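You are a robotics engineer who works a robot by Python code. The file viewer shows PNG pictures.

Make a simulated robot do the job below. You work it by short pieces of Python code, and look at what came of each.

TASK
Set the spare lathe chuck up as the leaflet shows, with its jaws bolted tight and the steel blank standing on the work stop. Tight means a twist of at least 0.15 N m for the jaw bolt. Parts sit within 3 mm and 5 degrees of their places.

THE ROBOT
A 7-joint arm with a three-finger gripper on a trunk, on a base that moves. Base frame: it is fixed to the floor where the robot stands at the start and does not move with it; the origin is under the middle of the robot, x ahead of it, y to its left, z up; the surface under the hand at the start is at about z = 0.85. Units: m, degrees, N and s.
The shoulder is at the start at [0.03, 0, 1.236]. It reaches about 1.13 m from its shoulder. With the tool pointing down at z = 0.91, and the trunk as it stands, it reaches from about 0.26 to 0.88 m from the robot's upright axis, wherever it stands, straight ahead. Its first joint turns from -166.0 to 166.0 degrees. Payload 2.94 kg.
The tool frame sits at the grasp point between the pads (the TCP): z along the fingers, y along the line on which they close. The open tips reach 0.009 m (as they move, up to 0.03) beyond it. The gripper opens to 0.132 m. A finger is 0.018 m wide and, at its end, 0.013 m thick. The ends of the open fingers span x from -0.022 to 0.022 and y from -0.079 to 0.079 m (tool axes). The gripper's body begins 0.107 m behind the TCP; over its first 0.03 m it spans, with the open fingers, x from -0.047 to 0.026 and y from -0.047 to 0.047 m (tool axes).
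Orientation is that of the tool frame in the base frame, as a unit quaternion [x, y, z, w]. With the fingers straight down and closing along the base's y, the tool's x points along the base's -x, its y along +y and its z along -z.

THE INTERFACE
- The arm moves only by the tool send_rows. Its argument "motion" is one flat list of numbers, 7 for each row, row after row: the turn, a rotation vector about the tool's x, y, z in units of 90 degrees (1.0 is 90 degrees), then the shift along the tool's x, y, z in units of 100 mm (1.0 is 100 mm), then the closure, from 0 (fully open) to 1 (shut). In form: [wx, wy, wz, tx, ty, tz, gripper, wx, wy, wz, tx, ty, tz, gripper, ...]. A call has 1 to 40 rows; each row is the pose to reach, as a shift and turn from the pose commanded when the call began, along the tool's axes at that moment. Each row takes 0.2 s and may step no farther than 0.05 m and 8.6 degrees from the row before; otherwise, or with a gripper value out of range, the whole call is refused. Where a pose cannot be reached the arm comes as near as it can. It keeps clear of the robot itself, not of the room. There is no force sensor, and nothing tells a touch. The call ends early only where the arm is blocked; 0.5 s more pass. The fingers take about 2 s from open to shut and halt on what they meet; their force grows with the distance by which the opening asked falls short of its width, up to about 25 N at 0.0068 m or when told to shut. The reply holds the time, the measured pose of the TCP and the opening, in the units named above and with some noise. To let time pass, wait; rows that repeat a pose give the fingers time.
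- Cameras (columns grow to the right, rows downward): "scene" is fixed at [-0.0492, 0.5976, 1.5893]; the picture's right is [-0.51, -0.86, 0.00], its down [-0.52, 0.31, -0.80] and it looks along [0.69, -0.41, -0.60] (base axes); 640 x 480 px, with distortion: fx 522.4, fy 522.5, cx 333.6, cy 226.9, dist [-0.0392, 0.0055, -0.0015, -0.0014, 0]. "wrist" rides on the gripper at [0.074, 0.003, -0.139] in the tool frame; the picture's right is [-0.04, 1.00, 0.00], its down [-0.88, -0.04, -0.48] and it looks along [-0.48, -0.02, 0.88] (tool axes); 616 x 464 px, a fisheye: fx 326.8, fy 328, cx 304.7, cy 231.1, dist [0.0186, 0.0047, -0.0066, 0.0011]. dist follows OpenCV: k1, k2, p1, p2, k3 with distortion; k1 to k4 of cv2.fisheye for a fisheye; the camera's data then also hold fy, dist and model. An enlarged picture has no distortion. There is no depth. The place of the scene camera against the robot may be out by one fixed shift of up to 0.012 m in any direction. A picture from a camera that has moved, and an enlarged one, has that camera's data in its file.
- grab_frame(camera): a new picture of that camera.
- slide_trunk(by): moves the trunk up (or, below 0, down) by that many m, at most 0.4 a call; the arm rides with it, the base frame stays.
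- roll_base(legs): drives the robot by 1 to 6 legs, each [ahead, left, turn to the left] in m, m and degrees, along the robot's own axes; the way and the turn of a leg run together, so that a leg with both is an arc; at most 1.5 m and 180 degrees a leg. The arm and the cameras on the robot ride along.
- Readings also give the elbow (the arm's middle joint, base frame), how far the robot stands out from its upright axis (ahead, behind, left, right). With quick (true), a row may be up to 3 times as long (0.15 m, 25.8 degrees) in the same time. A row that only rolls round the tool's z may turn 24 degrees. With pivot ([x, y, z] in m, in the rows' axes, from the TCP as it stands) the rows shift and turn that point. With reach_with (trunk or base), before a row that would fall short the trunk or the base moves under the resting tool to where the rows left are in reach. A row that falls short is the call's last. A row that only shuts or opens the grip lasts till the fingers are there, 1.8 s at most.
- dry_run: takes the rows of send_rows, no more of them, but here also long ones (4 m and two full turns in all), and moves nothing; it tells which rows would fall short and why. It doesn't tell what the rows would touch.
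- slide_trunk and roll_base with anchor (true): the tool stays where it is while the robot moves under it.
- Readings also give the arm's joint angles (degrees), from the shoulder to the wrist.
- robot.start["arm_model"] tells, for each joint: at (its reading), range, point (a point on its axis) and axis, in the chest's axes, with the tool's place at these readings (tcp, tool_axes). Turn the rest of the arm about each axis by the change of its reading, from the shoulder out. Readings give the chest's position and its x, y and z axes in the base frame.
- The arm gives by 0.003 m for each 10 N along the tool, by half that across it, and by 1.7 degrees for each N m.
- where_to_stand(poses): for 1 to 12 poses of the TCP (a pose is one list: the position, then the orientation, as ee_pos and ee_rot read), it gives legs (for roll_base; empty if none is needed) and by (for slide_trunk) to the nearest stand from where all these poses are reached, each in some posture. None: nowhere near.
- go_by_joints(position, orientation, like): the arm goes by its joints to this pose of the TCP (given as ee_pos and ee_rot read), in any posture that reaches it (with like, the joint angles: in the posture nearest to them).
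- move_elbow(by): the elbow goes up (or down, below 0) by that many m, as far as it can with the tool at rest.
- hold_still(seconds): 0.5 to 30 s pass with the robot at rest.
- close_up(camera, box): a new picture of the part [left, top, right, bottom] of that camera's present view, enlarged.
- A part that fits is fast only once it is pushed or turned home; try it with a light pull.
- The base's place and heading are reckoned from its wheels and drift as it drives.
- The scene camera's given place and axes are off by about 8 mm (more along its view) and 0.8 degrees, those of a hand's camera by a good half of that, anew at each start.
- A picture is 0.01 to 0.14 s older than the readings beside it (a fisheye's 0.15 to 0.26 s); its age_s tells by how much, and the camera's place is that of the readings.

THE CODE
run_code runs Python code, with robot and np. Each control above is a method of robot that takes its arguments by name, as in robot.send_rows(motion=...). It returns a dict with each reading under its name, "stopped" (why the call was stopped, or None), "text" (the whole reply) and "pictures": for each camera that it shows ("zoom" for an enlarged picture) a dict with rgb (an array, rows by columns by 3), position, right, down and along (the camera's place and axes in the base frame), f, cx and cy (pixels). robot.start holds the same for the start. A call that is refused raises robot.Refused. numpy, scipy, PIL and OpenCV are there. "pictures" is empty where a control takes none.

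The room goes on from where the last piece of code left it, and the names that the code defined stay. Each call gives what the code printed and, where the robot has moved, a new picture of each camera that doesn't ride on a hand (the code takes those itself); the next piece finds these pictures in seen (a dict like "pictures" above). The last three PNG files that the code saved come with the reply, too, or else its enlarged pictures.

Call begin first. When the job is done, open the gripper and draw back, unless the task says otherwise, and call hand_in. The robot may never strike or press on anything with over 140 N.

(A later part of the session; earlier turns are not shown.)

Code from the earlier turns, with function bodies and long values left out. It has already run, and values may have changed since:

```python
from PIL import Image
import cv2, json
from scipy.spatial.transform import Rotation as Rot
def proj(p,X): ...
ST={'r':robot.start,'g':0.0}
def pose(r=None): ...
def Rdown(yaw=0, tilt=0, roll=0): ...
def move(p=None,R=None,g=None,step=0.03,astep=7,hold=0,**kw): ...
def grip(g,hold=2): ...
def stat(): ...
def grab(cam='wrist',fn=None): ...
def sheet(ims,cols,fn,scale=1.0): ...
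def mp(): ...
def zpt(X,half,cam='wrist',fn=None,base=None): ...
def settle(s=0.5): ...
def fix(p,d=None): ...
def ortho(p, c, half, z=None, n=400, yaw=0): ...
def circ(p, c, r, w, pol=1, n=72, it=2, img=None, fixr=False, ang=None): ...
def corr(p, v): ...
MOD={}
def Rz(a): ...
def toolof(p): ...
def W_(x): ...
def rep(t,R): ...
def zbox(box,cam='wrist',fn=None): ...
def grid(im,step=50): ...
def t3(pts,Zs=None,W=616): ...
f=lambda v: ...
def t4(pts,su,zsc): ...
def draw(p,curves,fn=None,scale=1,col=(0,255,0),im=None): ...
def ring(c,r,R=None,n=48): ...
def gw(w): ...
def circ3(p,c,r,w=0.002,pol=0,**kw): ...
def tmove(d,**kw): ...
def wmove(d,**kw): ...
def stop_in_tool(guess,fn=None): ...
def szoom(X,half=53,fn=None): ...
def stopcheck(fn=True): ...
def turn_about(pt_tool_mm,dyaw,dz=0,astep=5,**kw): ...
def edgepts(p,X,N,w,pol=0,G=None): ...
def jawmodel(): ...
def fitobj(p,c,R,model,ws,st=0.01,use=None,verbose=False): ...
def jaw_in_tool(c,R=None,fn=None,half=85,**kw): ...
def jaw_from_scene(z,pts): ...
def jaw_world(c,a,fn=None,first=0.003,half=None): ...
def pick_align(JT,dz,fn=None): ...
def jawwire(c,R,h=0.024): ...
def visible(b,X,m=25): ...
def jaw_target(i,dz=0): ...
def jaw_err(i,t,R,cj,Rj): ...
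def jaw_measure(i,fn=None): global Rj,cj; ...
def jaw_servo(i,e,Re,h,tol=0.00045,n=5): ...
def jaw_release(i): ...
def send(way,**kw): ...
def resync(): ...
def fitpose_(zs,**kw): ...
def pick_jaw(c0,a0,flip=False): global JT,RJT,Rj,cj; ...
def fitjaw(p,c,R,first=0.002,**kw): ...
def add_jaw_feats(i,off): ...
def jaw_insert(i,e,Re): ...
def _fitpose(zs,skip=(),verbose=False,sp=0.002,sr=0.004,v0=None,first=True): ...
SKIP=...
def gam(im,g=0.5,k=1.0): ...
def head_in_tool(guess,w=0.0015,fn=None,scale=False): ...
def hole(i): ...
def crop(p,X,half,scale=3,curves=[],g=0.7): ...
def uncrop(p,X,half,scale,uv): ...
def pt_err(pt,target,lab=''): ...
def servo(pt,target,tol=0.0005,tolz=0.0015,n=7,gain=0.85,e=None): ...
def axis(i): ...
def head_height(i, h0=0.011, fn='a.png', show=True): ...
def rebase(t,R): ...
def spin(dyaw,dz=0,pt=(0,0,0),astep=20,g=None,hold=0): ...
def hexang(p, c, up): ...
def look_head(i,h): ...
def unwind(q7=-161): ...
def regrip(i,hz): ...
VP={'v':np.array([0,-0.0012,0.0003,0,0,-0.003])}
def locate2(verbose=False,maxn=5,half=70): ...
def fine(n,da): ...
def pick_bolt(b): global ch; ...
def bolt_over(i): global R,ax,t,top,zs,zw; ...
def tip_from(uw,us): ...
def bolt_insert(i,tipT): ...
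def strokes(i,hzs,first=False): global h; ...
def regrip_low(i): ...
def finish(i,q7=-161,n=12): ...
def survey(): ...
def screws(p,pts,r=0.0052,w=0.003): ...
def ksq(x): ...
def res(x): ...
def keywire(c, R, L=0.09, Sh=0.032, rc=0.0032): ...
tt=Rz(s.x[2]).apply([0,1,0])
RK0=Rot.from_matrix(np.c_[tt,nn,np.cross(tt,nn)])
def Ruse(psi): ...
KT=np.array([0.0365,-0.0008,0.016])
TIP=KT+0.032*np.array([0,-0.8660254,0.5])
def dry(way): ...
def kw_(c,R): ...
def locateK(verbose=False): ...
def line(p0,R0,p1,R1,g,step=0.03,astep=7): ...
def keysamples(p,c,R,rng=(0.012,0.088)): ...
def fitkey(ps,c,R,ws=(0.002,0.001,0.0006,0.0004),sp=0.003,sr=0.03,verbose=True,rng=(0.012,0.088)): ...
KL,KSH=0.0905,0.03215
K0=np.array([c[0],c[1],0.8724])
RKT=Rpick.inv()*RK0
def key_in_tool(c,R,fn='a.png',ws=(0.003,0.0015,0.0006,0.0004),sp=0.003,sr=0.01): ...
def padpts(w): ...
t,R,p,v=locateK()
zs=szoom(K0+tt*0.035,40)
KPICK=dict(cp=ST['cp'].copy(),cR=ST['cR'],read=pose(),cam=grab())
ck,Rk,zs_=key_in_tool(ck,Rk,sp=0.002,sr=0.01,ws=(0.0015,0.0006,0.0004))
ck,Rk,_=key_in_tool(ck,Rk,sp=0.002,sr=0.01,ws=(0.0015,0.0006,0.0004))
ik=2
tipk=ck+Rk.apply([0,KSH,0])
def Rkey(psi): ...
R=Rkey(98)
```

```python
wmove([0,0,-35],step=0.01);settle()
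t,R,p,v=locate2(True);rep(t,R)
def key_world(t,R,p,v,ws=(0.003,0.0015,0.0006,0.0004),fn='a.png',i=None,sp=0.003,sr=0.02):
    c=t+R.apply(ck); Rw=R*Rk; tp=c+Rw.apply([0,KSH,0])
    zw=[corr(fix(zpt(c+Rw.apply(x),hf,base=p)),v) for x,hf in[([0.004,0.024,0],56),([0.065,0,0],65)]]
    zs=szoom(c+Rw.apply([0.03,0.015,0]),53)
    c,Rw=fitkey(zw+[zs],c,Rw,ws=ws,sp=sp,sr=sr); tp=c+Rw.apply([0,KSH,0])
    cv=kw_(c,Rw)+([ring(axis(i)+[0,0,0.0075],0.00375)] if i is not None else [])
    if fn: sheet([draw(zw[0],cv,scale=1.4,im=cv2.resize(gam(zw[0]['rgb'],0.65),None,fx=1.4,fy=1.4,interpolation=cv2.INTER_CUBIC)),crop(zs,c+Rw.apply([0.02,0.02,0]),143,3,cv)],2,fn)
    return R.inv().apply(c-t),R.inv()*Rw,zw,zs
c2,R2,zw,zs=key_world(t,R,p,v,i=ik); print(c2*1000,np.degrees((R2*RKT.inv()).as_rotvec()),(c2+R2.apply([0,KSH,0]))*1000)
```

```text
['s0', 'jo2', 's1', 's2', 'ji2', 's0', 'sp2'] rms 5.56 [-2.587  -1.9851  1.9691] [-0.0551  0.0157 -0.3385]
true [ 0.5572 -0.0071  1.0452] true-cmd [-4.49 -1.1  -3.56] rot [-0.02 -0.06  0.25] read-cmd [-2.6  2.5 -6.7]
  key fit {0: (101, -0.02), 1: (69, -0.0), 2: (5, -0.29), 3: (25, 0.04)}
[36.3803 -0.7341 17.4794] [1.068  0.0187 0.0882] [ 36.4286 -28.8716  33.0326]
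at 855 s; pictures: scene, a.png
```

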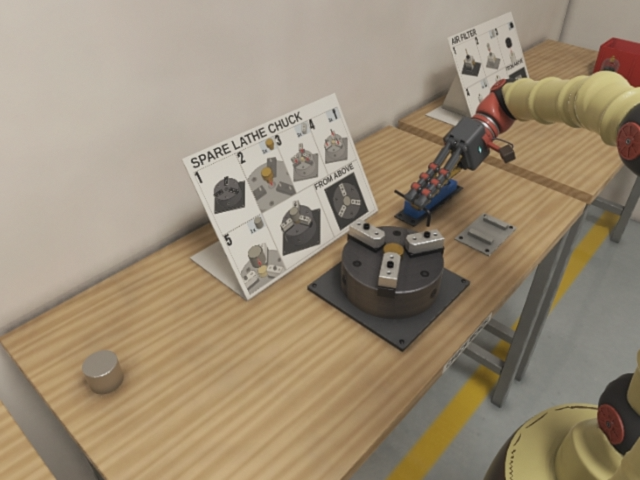

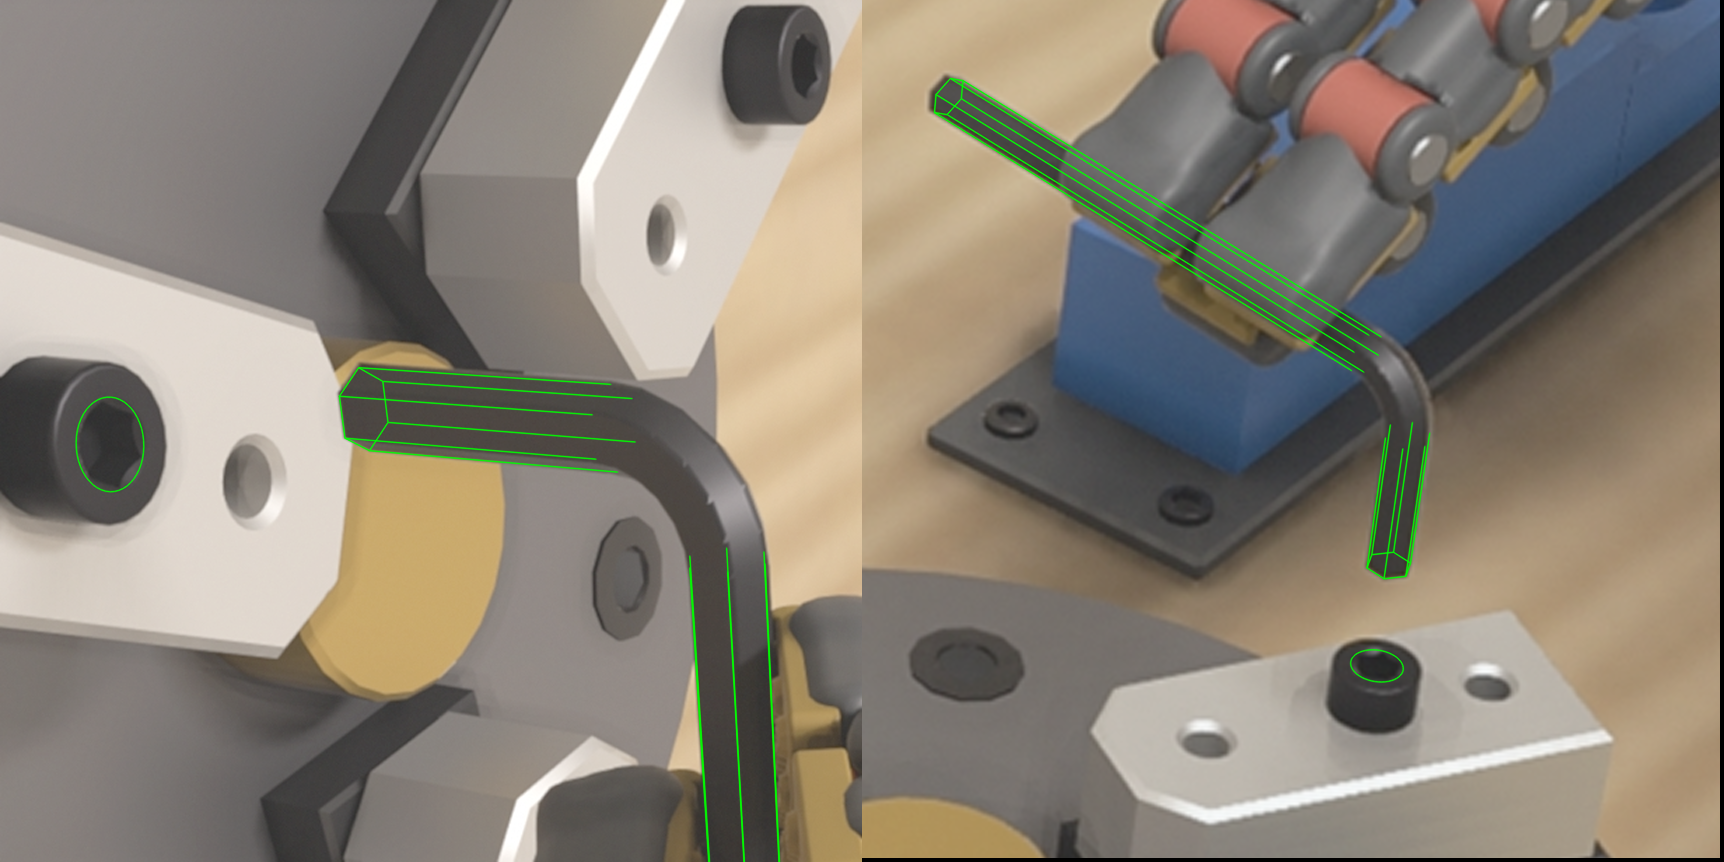

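```python
cw=t+R.apply(c2);Rw=R*R2
for KRC,KL,KSH in [(0.0033,0.0912,0.0324),(0.0034,0.0915,0.0326),(0.00346,0.092,0.033)]:
    c_,R_=fitkey(zw+[zs],cw,Rw,ws=(0.0006,0.0004,0.0004),sr=0.02); print(KRC,R.inv().apply(c_-t)*1000,np.degrees((R.inv()*R_*RKT.inv()).as_rotvec()),R.inv().apply(c_+R_.apply([0,KSH,0])-t)*1000)
z=corr(fix(zpt(axis(ik)+[0,0,0.0075],52,base=p)),v)
X=axis(ik)+[0,0,0.0076]
print(circ(z,X,0.00375,0.0006,pol=0),hexang(z,X,1))
Image.fromarray(grid(gam(ortho(z,X,0.01,n=600,yaw=0),0.55,1.2),30)).save('a.png')
```

```text
key fit {0: (99, 0.01), 1: (68, -0.02), 2: (25, 0.03), 3: (25, 0.01)}
0.0033 [36.379  -0.6461 16.9929] [0.3351 0.518  0.0954] [ 36.5716 -28.7994  33.0276]
  key fit {0: (82, 0.04), 1: (65, 0.01), 2: (18, 0.15), 3: (23, 0.08)}
0.0034 [36.3287 -0.4741 16.7693] [0.1985 0.8432 0.2132] [ 36.673  -28.7622  32.9688]
  key fit {0: (89, 0.1), 1: (60, 0.02), 2: (9, 0.05), 3: (1, 0.08)}
0.00346 [36.7165 -0.8715 17.5599] [ 1.4392 -0.312  -0.0154] [ 36.6208 -29.8558  33.3366]
(array([ 0.5237, -0.0029,  0.9807]), np.float64(0.0036587523063942354), np.float64(0.07857239376108605), np.float64(0.8055555555555556)) (8.0, np.float64(1.2965193045070618))
at 855 s; pictures: a.png
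```

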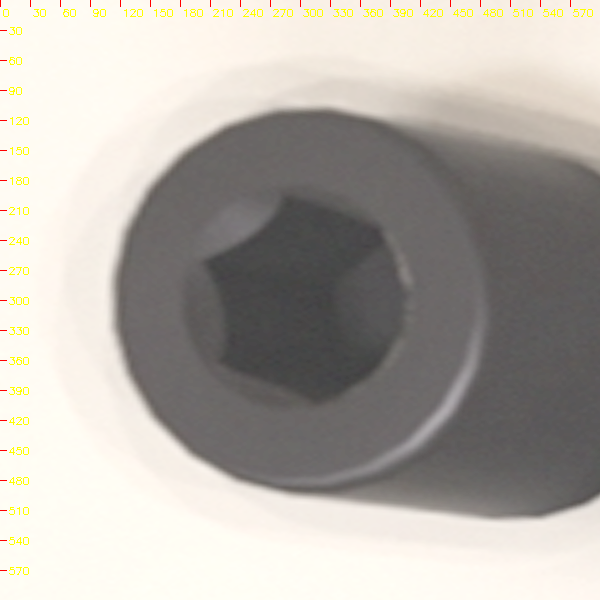

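```python
KRC,KL,KSH=0.0033,0.0912,0.0324
c_,R_=fitkey(zw+[zs],cw,Rw,ws=(0.0006,0.0004,0.0004),sr=0.02); ck,Rk=R.inv().apply(c_-t),R.inv()*R_; tipk=ck+Rk.apply([0,KSH,0])
def top(i): return axis(i)+[0,0,0.0076]
def key_state(i,lab=''):
    t,R,p,v=locate2(); e=t+R.apply(tipk)-top(i); Rw=R*Rk; a=Rw.apply([1,0,0]); s_=Rw.apply([0,1,0])
    ang=np.degrees(np.arctan2(a[1],a[0])); lag=np.degrees((R*ST['cR'].inv()).as_rotvec())
    print(lab,'tip',(e*1000).round(2),'arm dir %.2f'%ang,'lean',np.degrees(s_[:2]).round(2),'t-c',((t+R.apply(tipk)-ST['cp']-ST['cR'].apply(tipk))*1000).round(2),'rot',lag.round(2),'n',p['nfeat'],'w',ST['r']['grip_width'])
    return e,ang,(t,R,p,v)
def key_move(d,Rn=None,step=0.004,astep=3):
    tp=ST['cp']+ST['cR'].apply(tipk); R0=ST['cR']; Rn=Rn or R0; rv=(Rn*R0.inv()).as_rotvec()
    n=max(1,int(np.ceil(max(np.linalg.norm(d)/step,np.degrees(np.linalg.norm(rv))/astep))))
    way=[]
    for k in range(1,n+1):
        Rr=Rot.from_rotvec(rv*k/n)*R0; way.append((tp+np.array(d)*k/n-Rr.apply(tipk),Rr,ST['g']))
    send(way);settle()
def key_servo(i,psi,h,tol=0.00035,n=7):
    e,ang,L=key_state(i)
    for k in range(n):
        dR=Rkey(psi)*L[1].inv(); big=dR.magnitude()>np.radians(0.6); d=e-[0,0,h]
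        if np.hypot(*d[:2])<tol and abs(d[2])<0.0009 and not big: return e,ang,L,True
        key_move(-d*(1 if np.linalg.norm(d)>0.004 else 0.8),dR*ST['cR'] if big else None); e,ang,L=key_state(i)
    return e,ang,L,np.hypot(*e[:2])<tol*1.4
e,ang,L,ok=key_servo(ik,98,0.007,tol=0.001); e,ang,L,ok=key_servo(ik,98,0.002); print(ok)
c2,R2,zw,zs=key_world(*L,ws=(0.001,0.0006,0.0004),i=ik); print((c2+R2.apply([0,KSH,0])-tipk)*1000)
```

```text
key fit {0: (99, 0.01), 1: (68, -0.02), 2: (25, 0.03), 3: (25, 0.01)}
 tip [-4.19  4.83 22.78] arm dir 7.98 lean [ 0.26 -0.8 ] t-c [-4.51 -1.43 -3.48] rot [ 0.03 -0.09  0.22] n 8 w 0.0063
 tip [0.09 0.14 8.34] arm dir 7.99 lean [ 0.04 -0.13] t-c [-4.42 -1.29 -2.14] rot [-0.09 -0.13  0.21] n 8 w 0.0063
 tip [-0.36 -1.01  7.27] arm dir 7.98 lean [ 0.05 -0.12] t-c [-4.8  -2.33 -2.14] rot [-0.08 -0.14  0.2 ] n 8 w 0.0063
 tip [ 0.15 -0.41  6.91] arm dir 7.98 lean [ 0.01 -0.12] t-c [-4.57 -2.54 -2.28] rot [-0.08 -0.1   0.2 ] n 7 w 0.0063
 tip [ 0.16 -0.43  6.92] arm dir 7.98 lean [ 0.01 -0.11] t-c [-4.57 -2.56 -2.27] rot [-0.08 -0.1   0.2 ] n 7 w 0.0063
 tip [-0.68 -0.43  1.27] arm dir 7.97 lean [ 0.02 -0.15] t-c [-5.25 -2.98 -3.  ] rot [-0.11 -0.11  0.19] n 7 w 0.0063
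 tip [-0.4  -0.07  2.66] arm dir 7.97 lean [ 0.   -0.13] t-c [-5.51 -2.97 -2.2 ] rot [-0.1  -0.09  0.19] n 6 w 0.0063
 tip [ 0.68 -0.24  2.14] arm dir 7.97 lean [ 0.01 -0.14] t-c [-4.75 -3.2  -2.19] rot [-0.1  -0.1   0.19] n 7 w 0.0063
 tip [0.66 1.45 1.47] arm dir 7.98 lean [-0.01 -0.14] t-c [-4.23 -1.7  -2.75] rot [-0.1  -0.08  0.2 ] n 6 w 0.0063
 tip [-0.06  0.01  1.93] arm dir 7.99 lean [ 0.   -0.13] t-c [-4.41 -1.98 -2.71] rot [-0.09 -0.1   0.21] n 7 w 0.0063
True
  key fit {0: (97, 0.02), 1: (71, -0.03), 2: (23, -0.01), 3: (13, 0.03)}
[-0.1376 -0.0387  0.8098]
at 864 s; pictures: scene, a.png
```

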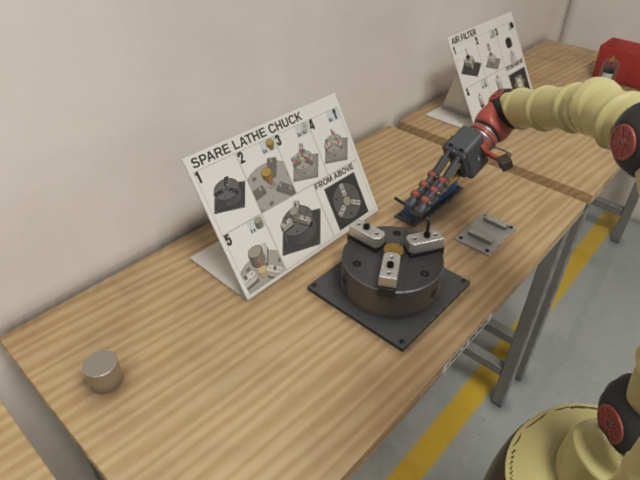

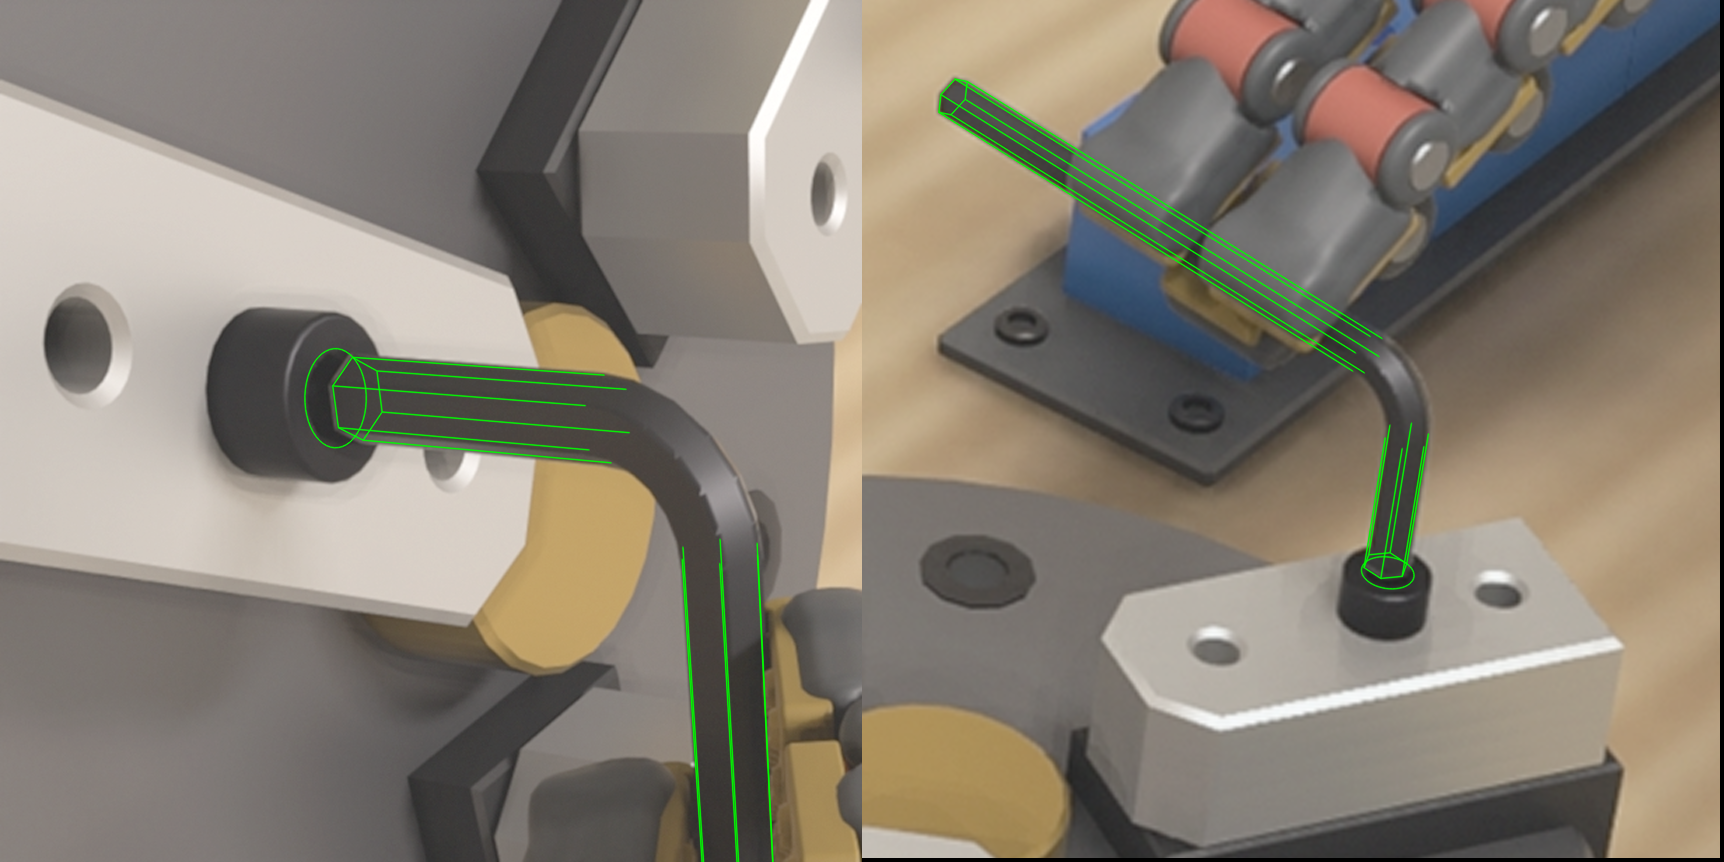

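```python
key_move([0,-0.0002,-0.002],step=0.001); e,ang,L=key_state(ik)
key_move([-e[0]*0.5,-e[1]*0.5,-0.0015],step=0.001); e,ang,L=key_state(ik)
c2,R2,zw,zs=key_world(*L,ws=(0.001,0.0006,0.0004),i=ik); print((c2+R2.apply([0,KSH,0])-tipk)*1000,np.degrees((R2*Rk.inv()).as_rotvec()))
```

```text
tip [-0.6  -1.14  0.37] arm dir 7.96 lean [-0.1  -0.08] t-c [-4.96 -2.93 -2.28] rot [-0.05  0.01  0.18] n 8 w 0.0063
 tip [ 0.38 -1.44  0.26] arm dir 8.01 lean [-0.28 -0.05] t-c [-4.28 -3.79 -0.89] rot [-0.01  0.19  0.23] n 6 w 0.0063
  key fit {0: (112, -0.0), 1: (66, -0.01), 2: (20, 0.01), 3: (7, 0.08)}
[-0.0816 -0.0532  0.7544] [ 0.135  -0.5457  0.0451]
at 866 s; pictures: scene, a.png
```

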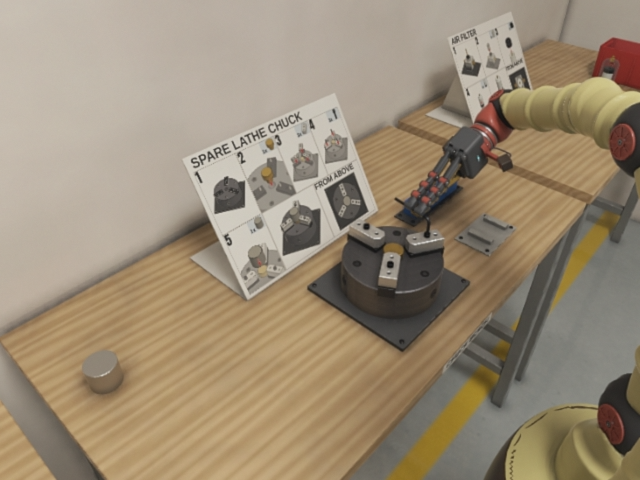

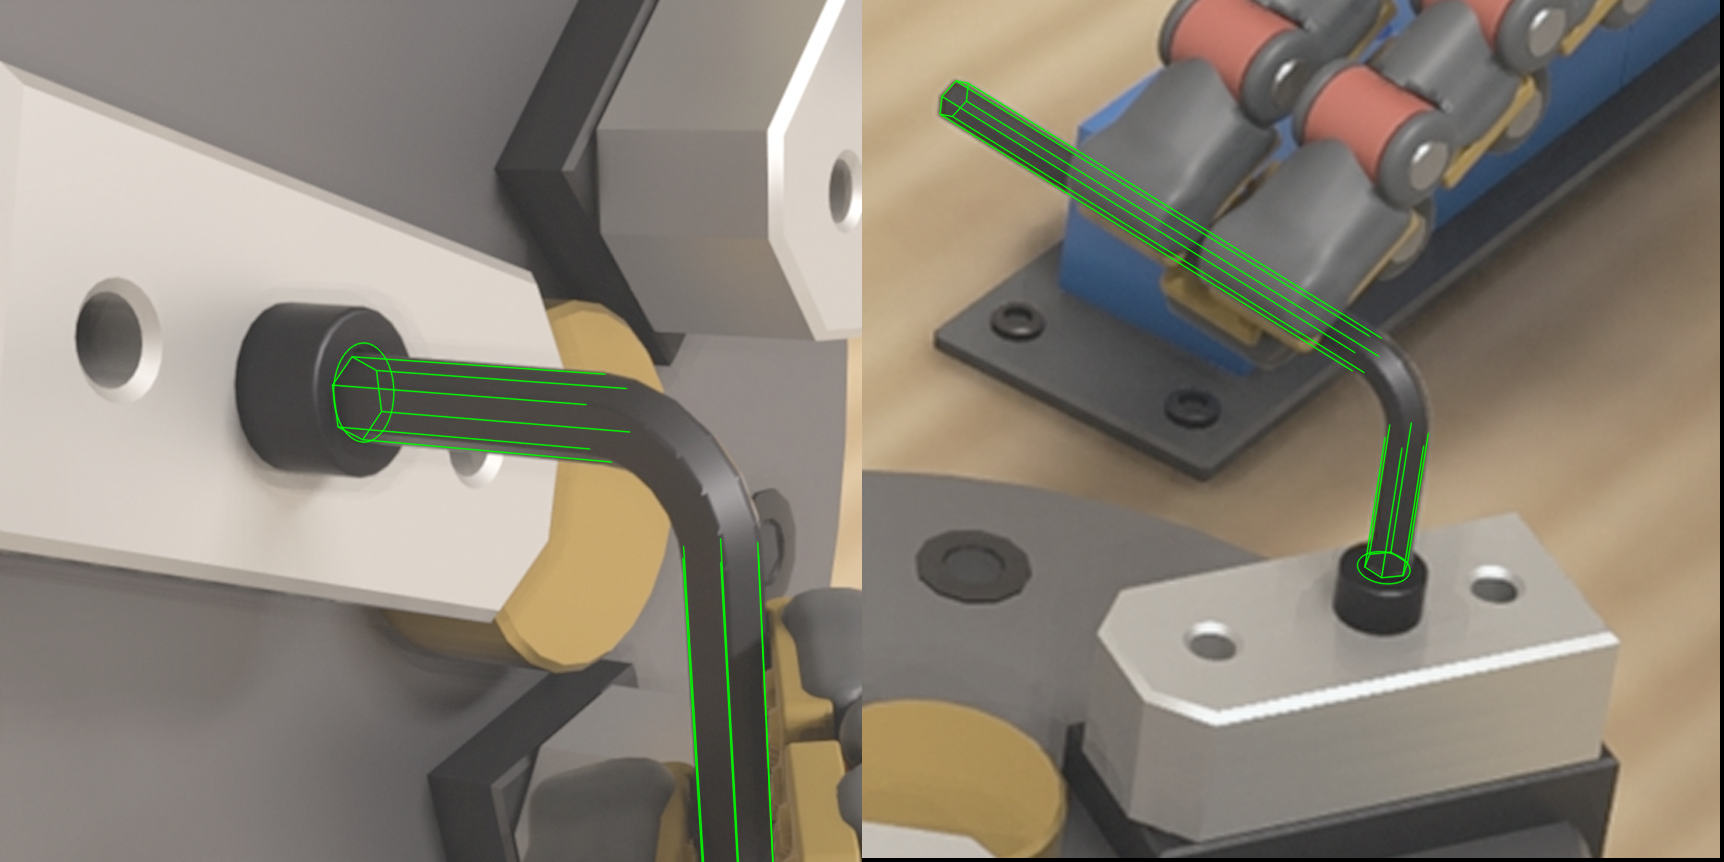

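```python
ck=ck+np.array([-0.0001,0,0.0006]); tipk=ck+Rk.apply([0,KSH,0])
e,ang,L=key_state(ik)
def key_enter(i,e,lag0,n=10):
    for k in range(n):
        t,R,p,v=L_['L']; press=(t+R.apply(tipk)-ST['cp']-ST['cR'].apply(tipk))[2]-lag0
        if e[2]<-0.0032: return e,True
        dz=-0.0012 if press<0.0006 else (0.0 if press<0.0012 else 0.0006)
        if e[2]<-0.0012 and press<0.0015: dz=-0.0012
        key_move([-e[0]*0.7,-e[1]*0.7,dz],step=0.001); e,ang,L_['L']=key_state(i,'press %.1f'%(press*1000))
    return e,e[2]<-0.0032
L_={'L':L}
e,ok=key_enter(ik,e,-0.0023); print(ok); L=L_['L']
c2,R2,zw,zs=key_world(*L,ws=(0.001,0.0006,0.0004),i=ik); print((c2+R2.apply([0,KSH,0])-tipk)*1000,np.degrees((R2*Rk.inv()).as_rotvec()))
```

```text
tip [ 0.41 -0.92 -0.03] arm dir 8.00 lean [-0.29 -0.04] t-c [-4.28 -3.8  -0.88] rot [-0.01  0.2   0.22] n 6 w 0.0063
press 1.4 tip [ 0.38 -0.2  -0.16] arm dir 8.06 lean [-0.28 -0.14] t-c [-4.02 -3.73 -1.61] rot [-0.1   0.18  0.28] n 7 w 0.0063
press 0.7 tip [ 0.4  -0.02 -0.24] arm dir 8.05 lean [-0.31 -0.13] t-c [-3.74 -3.69 -1.69] rot [-0.09  0.22  0.27] n 6 w 0.0063
press 0.6 tip [ 0.4   0.02 -0.2 ] arm dir 8.05 lean [-0.24 -0.13] t-c [-3.46 -3.66 -1.65] rot [-0.1   0.15  0.27] n 8 w 0.0063
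press 0.6 tip [ 0.41  0.11 -0.22] arm dir 8.04 lean [-0.24 -0.12] t-c [-3.17 -3.56 -1.67] rot [-0.09  0.15  0.26] n 8 w 0.0063
press 0.6 tip [-0.05  0.06 -0.23] arm dir 7.93 lean [-0.11 -0.03] t-c [-3.34 -3.53 -1.68] rot [0.01 0.01 0.15] n 8 w 0.0063
press 0.6 tip [-0.19  0.06 -0.24] arm dir 7.93 lean [-0.16 -0.03] t-c [-3.52 -3.49 -1.69] rot [0.01 0.06 0.15] n 6 w 0.0063
press 0.6 tip [-0.07  0.61 -0.71] arm dir 7.88 lean [-0.11  0.03] t-c [-3.53 -2.9  -2.16] rot [0.07 0.02 0.1 ] n 6 w 0.0063
press 0.1 tip [-0.04  0.15 -3.88] arm dir 7.83 lean [ 0.17 -0.02] t-c [-3.54 -2.94 -4.13] rot [ 0.01 -0.26  0.05] n 5 w 0.0063
True
  key fit {0: (96, 0.03), 1: (57, -0.02), 2: (25, 0.02)}
[-0.0252 -0.0417  0.2392] [-0.3038 -0.3996 -0.0934]
at 874 s; pictures: scene, a.png
```

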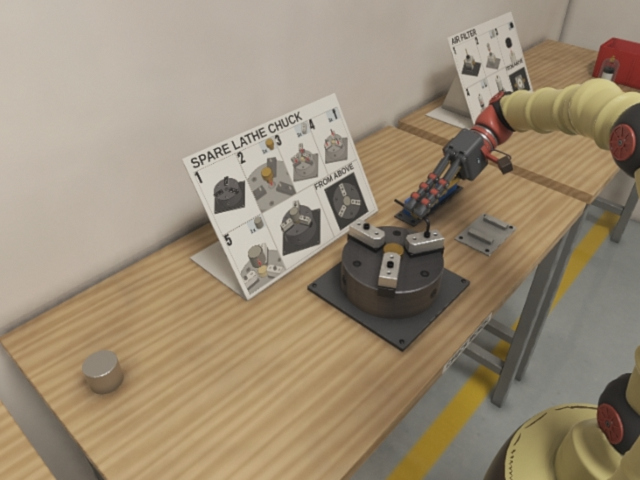

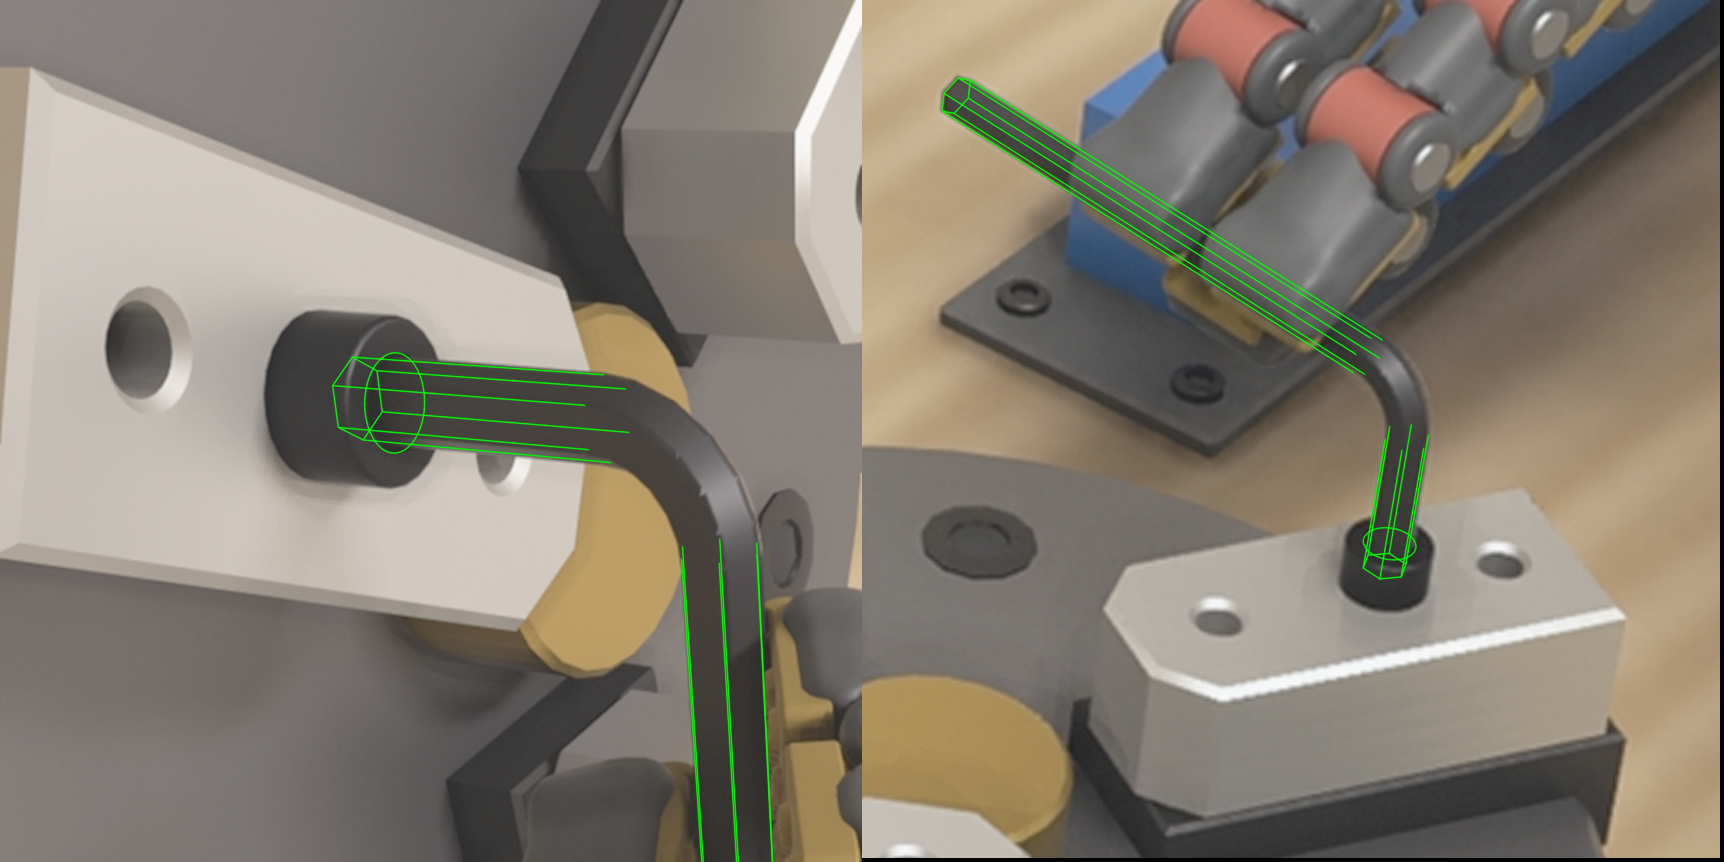

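```python
key_move([0,0,-0.0012],step=0.001); e,ang,L=key_state(ik)
def key_turn(i,da,n,stop=1.5):
    global c2,R2
    c2,R2=ck,Rk
    for k in range(n):
        key_move([0,0,0],Rz(-da)*ST['cR'],astep=1.5); e,ang,L=key_state(i)
        t,R,p,v=L; zw=[corr(fix(zpt(t+R.apply(c2+R2.apply(x)),hf,base=p)),v) for x,hf in[([0.004,0.024,0],56),([0.065,0,0],65)]]; zs=szoom(t+R.apply(c2+R2.apply([0.03,0.015,0])),53)
        c,Rw=fitkey(zw+[zs],t+R.apply(c2),R*R2,ws=(0.0015,0.001,0.0006,0.0004),sr=0.03,verbose=False); c2,R2=R.inv().apply(c-t),R.inv()*Rw
        a=Rw.apply([1,0,0]); sl=np.degrees((R2*Rk.inv()).as_rotvec())
        print('      key dir %.2f'%np.degrees(np.arctan2(a[1],a[0])),'slip in hand',sl.round(2),((c2-ck)*1000).round(2),'tip',((c+Rw.apply([0,KSH,0])-top(i))*1000).round(2))
        if np.linalg.norm(sl)>stop: break
    sheet([draw(zw[0],kw_(c,Rw),im=gam(zw[0]['rgb'],0.65)),crop(zs,c+Rw.apply([0.02,0.02,0]),150,2,kw_(c,Rw))],2,'a.png')
    return L
L=key_turn(ik,4,5,stop=2.0)
```

```text
tip [-0.06  0.1  -3.82] arm dir 7.82 lean [ 0.16 -0.02] t-c [-3.56 -2.98 -2.87] rot [ 0.01 -0.26  0.03] n 6 w 0.0063
 tip [ 0.08  0.12 -4.58] arm dir 3.96 lean [0.13 0.33] t-c [-3.43 -2.97 -3.63] rot [ 0.36 -0.22  0.18] n 5 w 0.0063
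      key dir 3.35 slip in hand [ 0.59 -0.8  -0.19] [ 0.12 -0.21  0.74] tip [ 0.26  0.34 -5.13]
 tip [ 0.15  0.89 -4.76] arm dir 0.43 lean [0.16 0.11] t-c [-3.36 -2.19 -3.81] rot [ 0.13 -0.26  0.65] n 5 w 0.0066
      key dir 1.14 slip in hand [ 0.02  0.52 -0.51] [-0.06 -0.34 -0.21] tip [ 0.31  0.52 -4.96]
 tip [ 0.21  1.43 -4.66] arm dir -3.66 lean [0.18 0.21] t-c [-3.3  -1.65 -3.71] rot [ 0.23 -0.28  0.55] n 4 w 0.0066
      key dir -2.55 slip in hand [ 0.67  0.93 -0.64] [-0.1  -0.43 -0.33] tip [ 0.31  0.54 -4.88]
  few features ['sp2']
Traceback (most recent call last):
  File "code102", line 15, in <module>
    L=key_turn(ik,4,5,stop=2.0)
  File "code102", line 7, in key_turn
    key_move([0,0,0],Rz(-da)*ST['cR'],astep=1.5); e,ang,L=key_state(i)
                                                          ~~~~~~~~~^^^
  File "code99", line 6, in key_state
    t,R,p,v=locate2(); e=t+R.apply(tipk)-top(i); Rw=R*Rk; a=Rw.apply([1,0,0]); s_=Rw.apply([0,1,0])
            ~~~~~~~^^
  File "code71", line 17, in locate2
    if p['nfeat']<3: print('  few features',ob); raise RuntimeError('no fix')
                                                 ^^^^^^^^^^^^^^^^^^^^^^^^^^^^
RuntimeError: no fix
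at 880 s; pictures: scene, 3146_zoom.png, 3147_zoom.png, 3148_zoom.png
```

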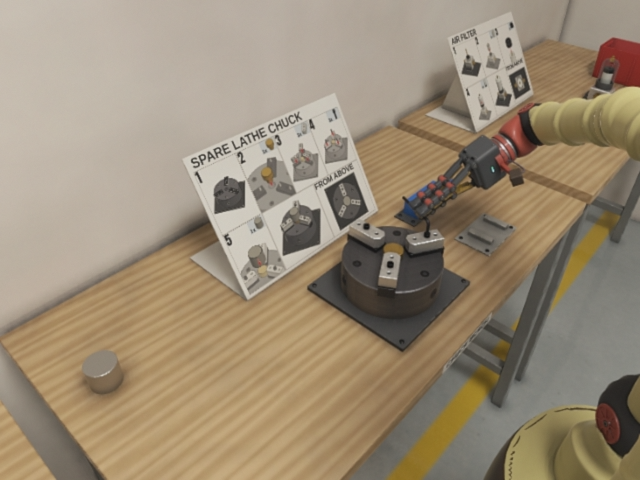

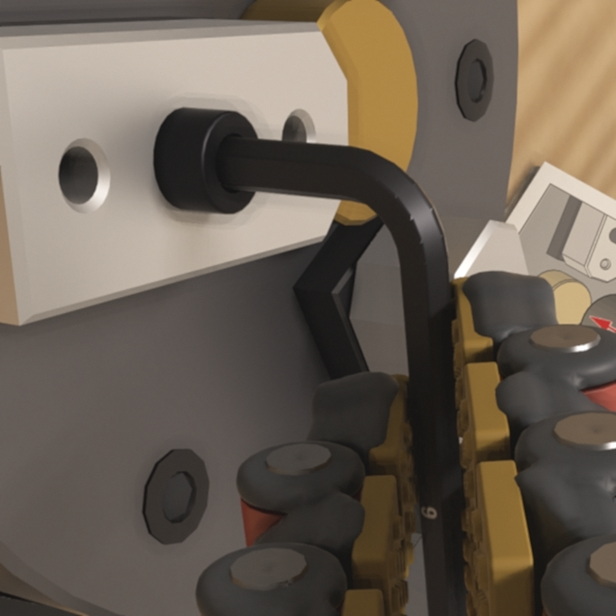

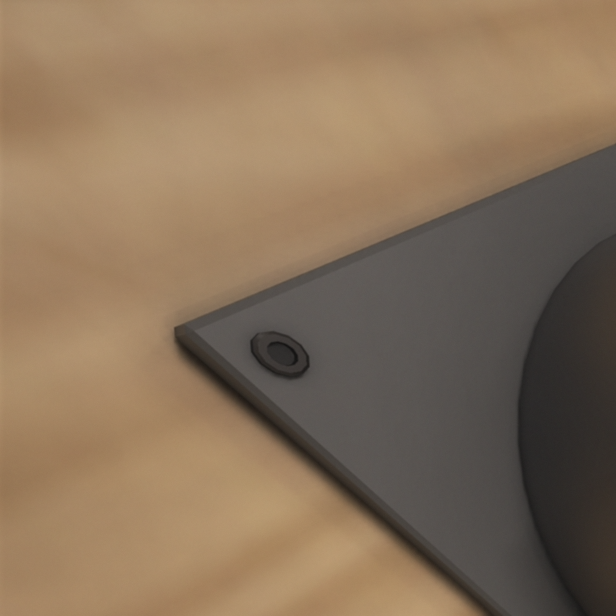

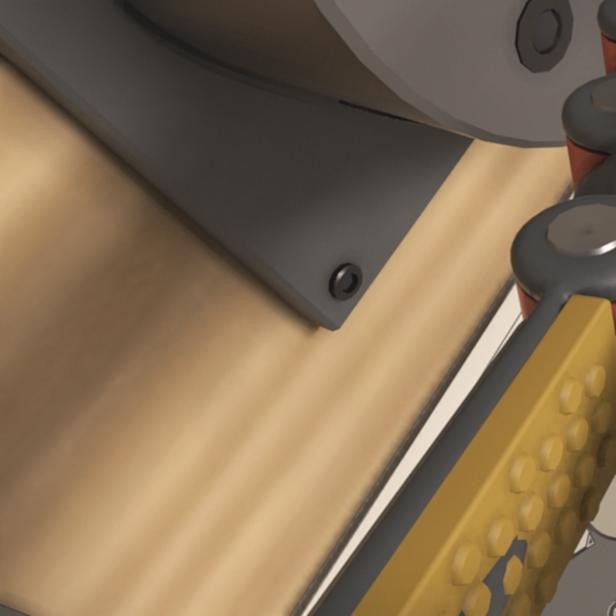

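```python
def locate2(verbose=False,maxn=5,half=70):
    b=grab(); bf=fix(b); b0=corr(bf,VP['v']); todo=[n for n in sorted(MOD,key=lambda n:(n[0]!='s',n[1]=='p',n[1]!='i')) if n not in SKIP and visible(b0,W_(MOD[n][0]))]
    slant=pose()[1].apply([0,0,1])[2]>-0.8
    if slant: todo=[n for n in todo if n[:2]!='sp']
    zs=[]
    while todo and len(zs)<maxn:
        n=todo[0]; u=proj(b0,W_(MOD[n][0])); near=[k for k in todo if np.abs(proj(b0,W_(MOD[k][0]))-u).max()<half*1.2]
        U=np.array([proj(b0,W_(MOD[k][0])) for k in near]); uc=(U.min(0)+U.max(0))/2; uc=np.clip(uc,u-half+22,u+half-22)
        uc=np.clip(uc,half,[616-half,464-half]); zs.append(fix(zbox([uc[0]-half,uc[1]-half,uc[0]+half,uc[1]+half])))
        todo=[k for k in todo if k!=n and np.abs(proj(b0,W_(MOD[k][0]))-uc).max()>half-15]
    best=None; sk=SKIP+(['sp0','sp1','sp2','sp3'] if slant else [])
    rr,dd=bf['right']*0.0015,bf['down']*0.002
    for d in [0*rr,rr,-rr,dd,-dd,2*rr,-2*rr,rr+dd,rr-dd,-rr+dd,-rr-dd]:
        v,ob=_fitpose(zs,skip=sk,verbose=verbose,v0=VP['v']+np.r_[d,0,0,0],sp=0.004,sr=0.004)
        if best is None or len(set(ob))>len(set(best[1])): best=(v,ob)
        if len(set(ob))>=5: break
    v,ob=best; p=corr(bf,v); t,R=toolof(p); p['nfeat']=len(set(ob))
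    if p['nfeat']<3: print('  few features',ob); raise RuntimeError('no fix')
    VP['v']=0.7*VP['v']+0.3*v
    return t,R,p,v
print(VP)
def key_look(i):
    global c2,R2
    e,ang,L=key_state(i)
    t,R,p,v=L; zw=[corr(fix(zpt(t+R.apply(c2+R2.apply(x)),hf,base=p)),v) for x,hf in[([0.004,0.024,0],56),([0.065,0,0],65)]]; zs=szoom(t+R.apply(c2+R2.apply([0.03,0.015,0])),53)
    c,Rw=fitkey(zw+[zs],t+R.apply(c2),R*R2,ws=(0.0015,0.001,0.0006,0.0004),sr=0.03,verbose=False); c2,R2=R.inv().apply(c-t),R.inv()*Rw
    a=Rw.apply([1,0,0]); sl=np.degrees((R2*Rk.inv()).as_rotvec())
    print('      key dir %.2f'%np.degrees(np.arctan2(a[1],a[0])),'slip in hand',sl.round(2),((c2-ck)*1000).round(2),'tip',((c+Rw.apply([0,KSH,0])-top(i))*1000).round(2))
    sheet([draw(zw[0],kw_(c,Rw),im=gam(zw[0]['rgb'],0.65)),crop(zs,c+Rw.apply([0.02,0.02,0]),150,2,kw_(c,Rw))],2,'a.png')
    return e,L,sl
e,L,sl=key_look(ik)
```

```text
{'v': array([-0.0022, -0.0016,  0.0022, -0.    , -0.0005, -0.0058])}
 tip [ 0.26  1.45 -4.75] arm dir -7.57 lean [0.2  0.08] t-c [-3.25 -1.63 -3.8 ] rot [ 0.09 -0.3   0.65] n 6 w 0.0066
      key dir -5.68 slip in hand [-0.41  1.77 -0.7 ] [-0.02 -0.45 -1.64] tip [-0.07  0.06 -4.33]
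at 880 s; pictures: a.png
```

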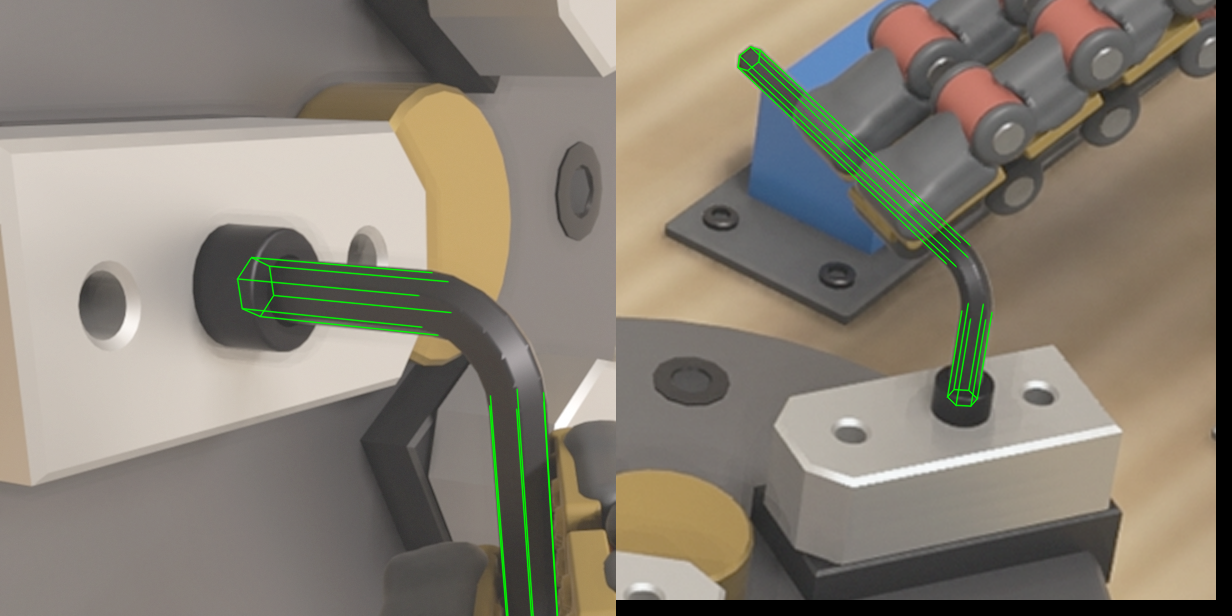

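```python
for k in range(2):
    key_move([0,0,0],Rz(-3)*ST['cR'],astep=1.5); e,L,sl=key_look(ik)
    if np.linalg.norm(sl)>4.5: break
```

```text
tip [ 0.34  1.24 -4.51] arm dir -10.62 lean [ 0.24 -0.12] t-c [-3.17 -1.84 -3.56] rot [-0.12 -0.34  0.6 ] n 5 w 0.0066
      key dir -8.65 slip in hand [-0.21  1.86 -0.72] [-0.14 -0.46 -1.24] tip [ 0.08  0.07 -4.29]
 tip [ 0.51  1.62 -4.8 ] arm dir -13.20 lean [0.35 0.03] t-c [-2.99 -1.46 -3.85] rot [ 0.02 -0.45  1.02] n 6 w 0.0066
      key dir -11.17 slip in hand [-0.34  1.89 -0.77] [-0.02 -0.48 -1.66] tip [ 0.03  0.2  -4.4 ]
at 883 s; pictures: scene, a.png
```

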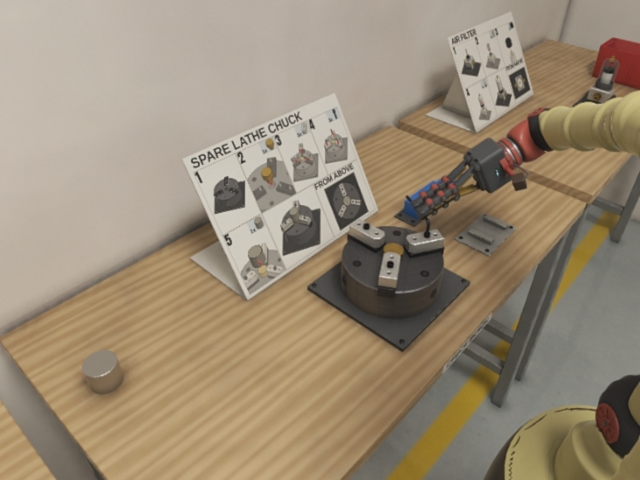

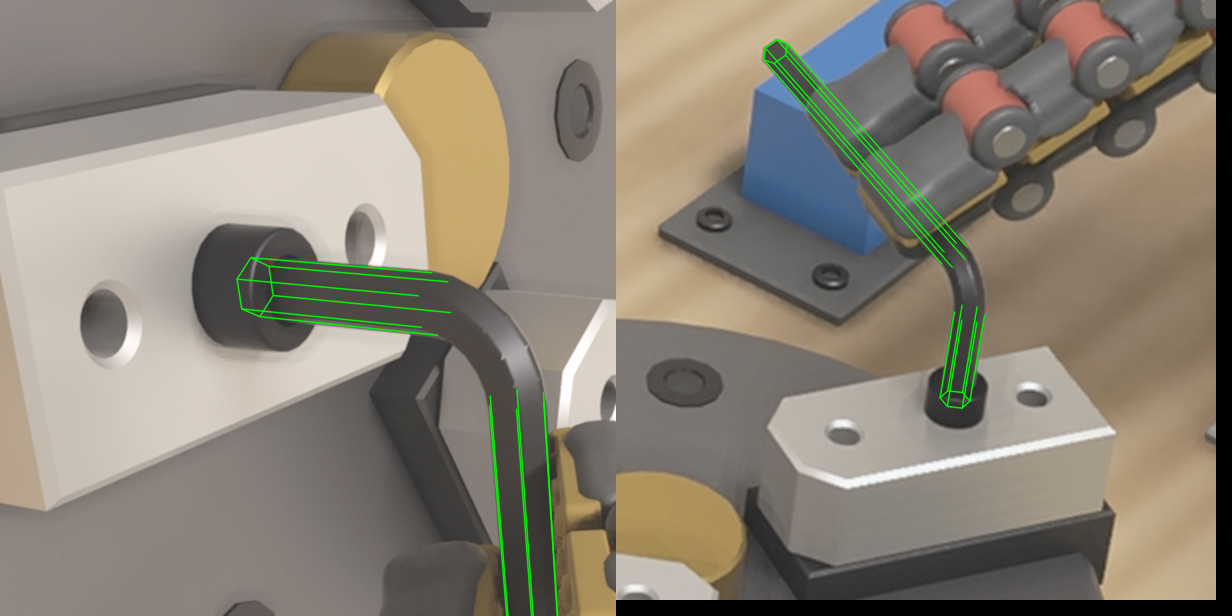

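```python
for k in range(5):
    key_move([0,0,0],Rz(-3)*ST['cR'],astep=1.5); e,L,sl=key_look(ik)
    if np.linalg.norm(sl)>3.5: break
```

```text
tip [ 0.73  1.8  -4.85] arm dir -16.39 lean [0.25 0.09] t-c [-2.77 -1.29 -3.9 ] rot [ 0.08 -0.35  0.83] n 6 w 0.0066
      key dir -14.24 slip in hand [ 0.5   1.99 -0.85] [ 0.05 -0.51 -1.76] tip [-0.05 -0.14 -4.43]
 tip [ 0.8   1.77 -4.83] arm dir -19.55 lean [0.23 0.12] t-c [-2.7  -1.31 -3.88] rot [ 0.1  -0.33  0.67] n 6 w 0.0066
      key dir -17.19 slip in hand [-0.36  2.24 -0.83] [ 0.01 -0.49 -2.06] tip [-0.05  0.12 -4.24]
 tip [ 0.97  1.63 -4.79] arm dir -22.42 lean [ 0.44 -0.13] t-c [-2.54 -1.45 -3.84] rot [-0.16 -0.54  0.8 ] n 5 w 0.0066
      key dir -19.76 slip in hand [-1.29  2.63 -0.74] [-0.04 -0.47 -2.28] tip [ 0.06  0.38 -4.06]
 tip [ 1.06  1.7  -4.77] arm dir -25.28 lean [ 0.28 -0.31] t-c [-2.45 -1.38 -3.82] rot [-0.34 -0.38  0.94] n 5 w 0.0066
      key dir -22.43 slip in hand [-1.51  2.79 -0.82] [-0.01 -0.52 -2.48] tip [ 0.02  0.46 -3.99]
 tip [ 1.16  1.65 -4.68] arm dir -28.24 lean [ 0.38 -0.33] t-c [-2.34 -1.43 -3.73] rot [-0.36 -0.47  0.97] n 5 w 0.0066
      key dir -25.43 slip in hand [-0.64  2.73 -0.89] [-0.01 -0.56 -2.14] tip [ 0.01  0.24 -4.1 ]
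at 889 s; pictures: scene, a.png
```

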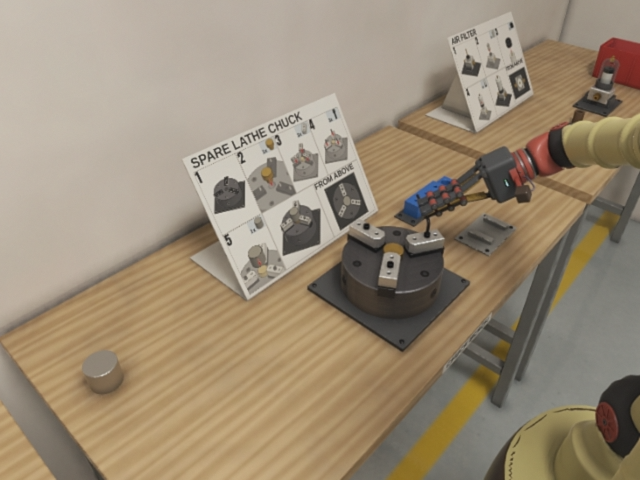

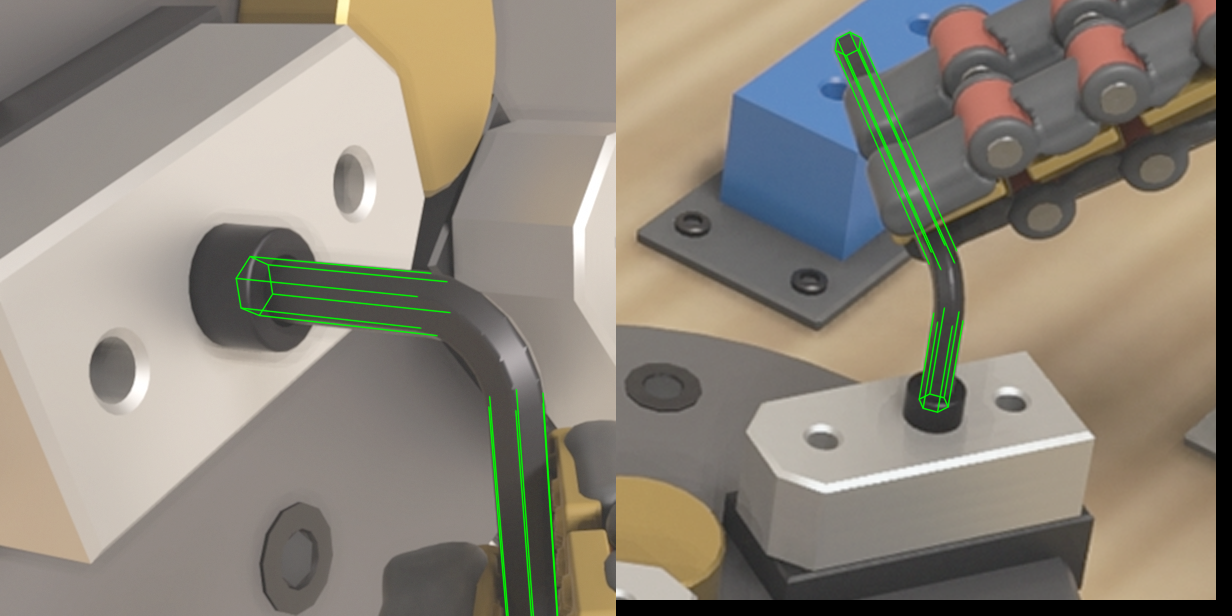

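```python
def key_out(i,sl):
    global ck,Rk,tipk
    ck,Rk=c2,R2; tipk=ck+Rk.apply([0,KSH,0])
    e,ang,L=key_state(i); t,R,p,v=L
    d=(t+R.apply(tipk)-ST['cp']-ST['cR'].apply(tipk))-TC0
    key_move([d[0]*0.8,d[1]*0.8,0],Rz(3.0)*ST['cR'],astep=1.5); e,ang,L=key_state(i)
    key_move([0,0,0.004],step=0.001); e,ang,L=key_state(i)
    key_move([0,0,0.008],step=0.002); e,L,sl=key_look(i)
    ck,Rk=c2,R2; tipk=ck+Rk.apply([0,KSH,0]); print(ck*1000,np.degrees((Rk*RKT.inv()).as_rotvec()))
    t,R,p,v=L; z=corr(fix(zpt(top(i),52,base=p)),v); print('hex now',hexang(z,top(i),1))
    Image.fromarray(gam(ortho(z,top(i),0.01,n=400,yaw=0),0.55,1.2)).save('b.png')
TC0=np.array([-0.0035,-0.003,-0.003])
key_out(ik,sl)
```

```text
tip [-0.    0.26 -4.12] arm dir -25.45 lean [0.16 0.49] t-c [-2.34 -1.43 -3.75] rot [-0.36 -0.49  0.96] n 5 w 0.0066
 tip [ 0.25 -0.02 -4.43] arm dir -23.17 lean [-0.21  0.87] t-c [-3.02 -2.97 -4.06] rot [ 0.03 -0.15  0.23] n 5 w 0.0066
 tip [1.66 0.25 0.72] arm dir -23.33 lean [-0.28  1.11] t-c [-1.6  -2.7  -2.91] rot [ 0.28 -0.08  0.07] n 5 w 0.0066
 tip [1.27 0.61 8.56] arm dir -23.31 lean [-0.31  1.1 ] t-c [-1.99 -2.33 -3.07] rot [ 0.27 -0.04  0.09] n 5 w 0.0066
      key dir -23.76 slip in hand [ 0.59 -0.04  0.83] [ 0.11  0.54 -0.09] tip [0.75 0.71 9.08]
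[36.3804 -0.6673 15.3626] [0.2667 3.209  0.046 ]
hex now (35.0, np.float64(1.17285802265587))
at 894 s; pictures: scene, a.png, b.png
```

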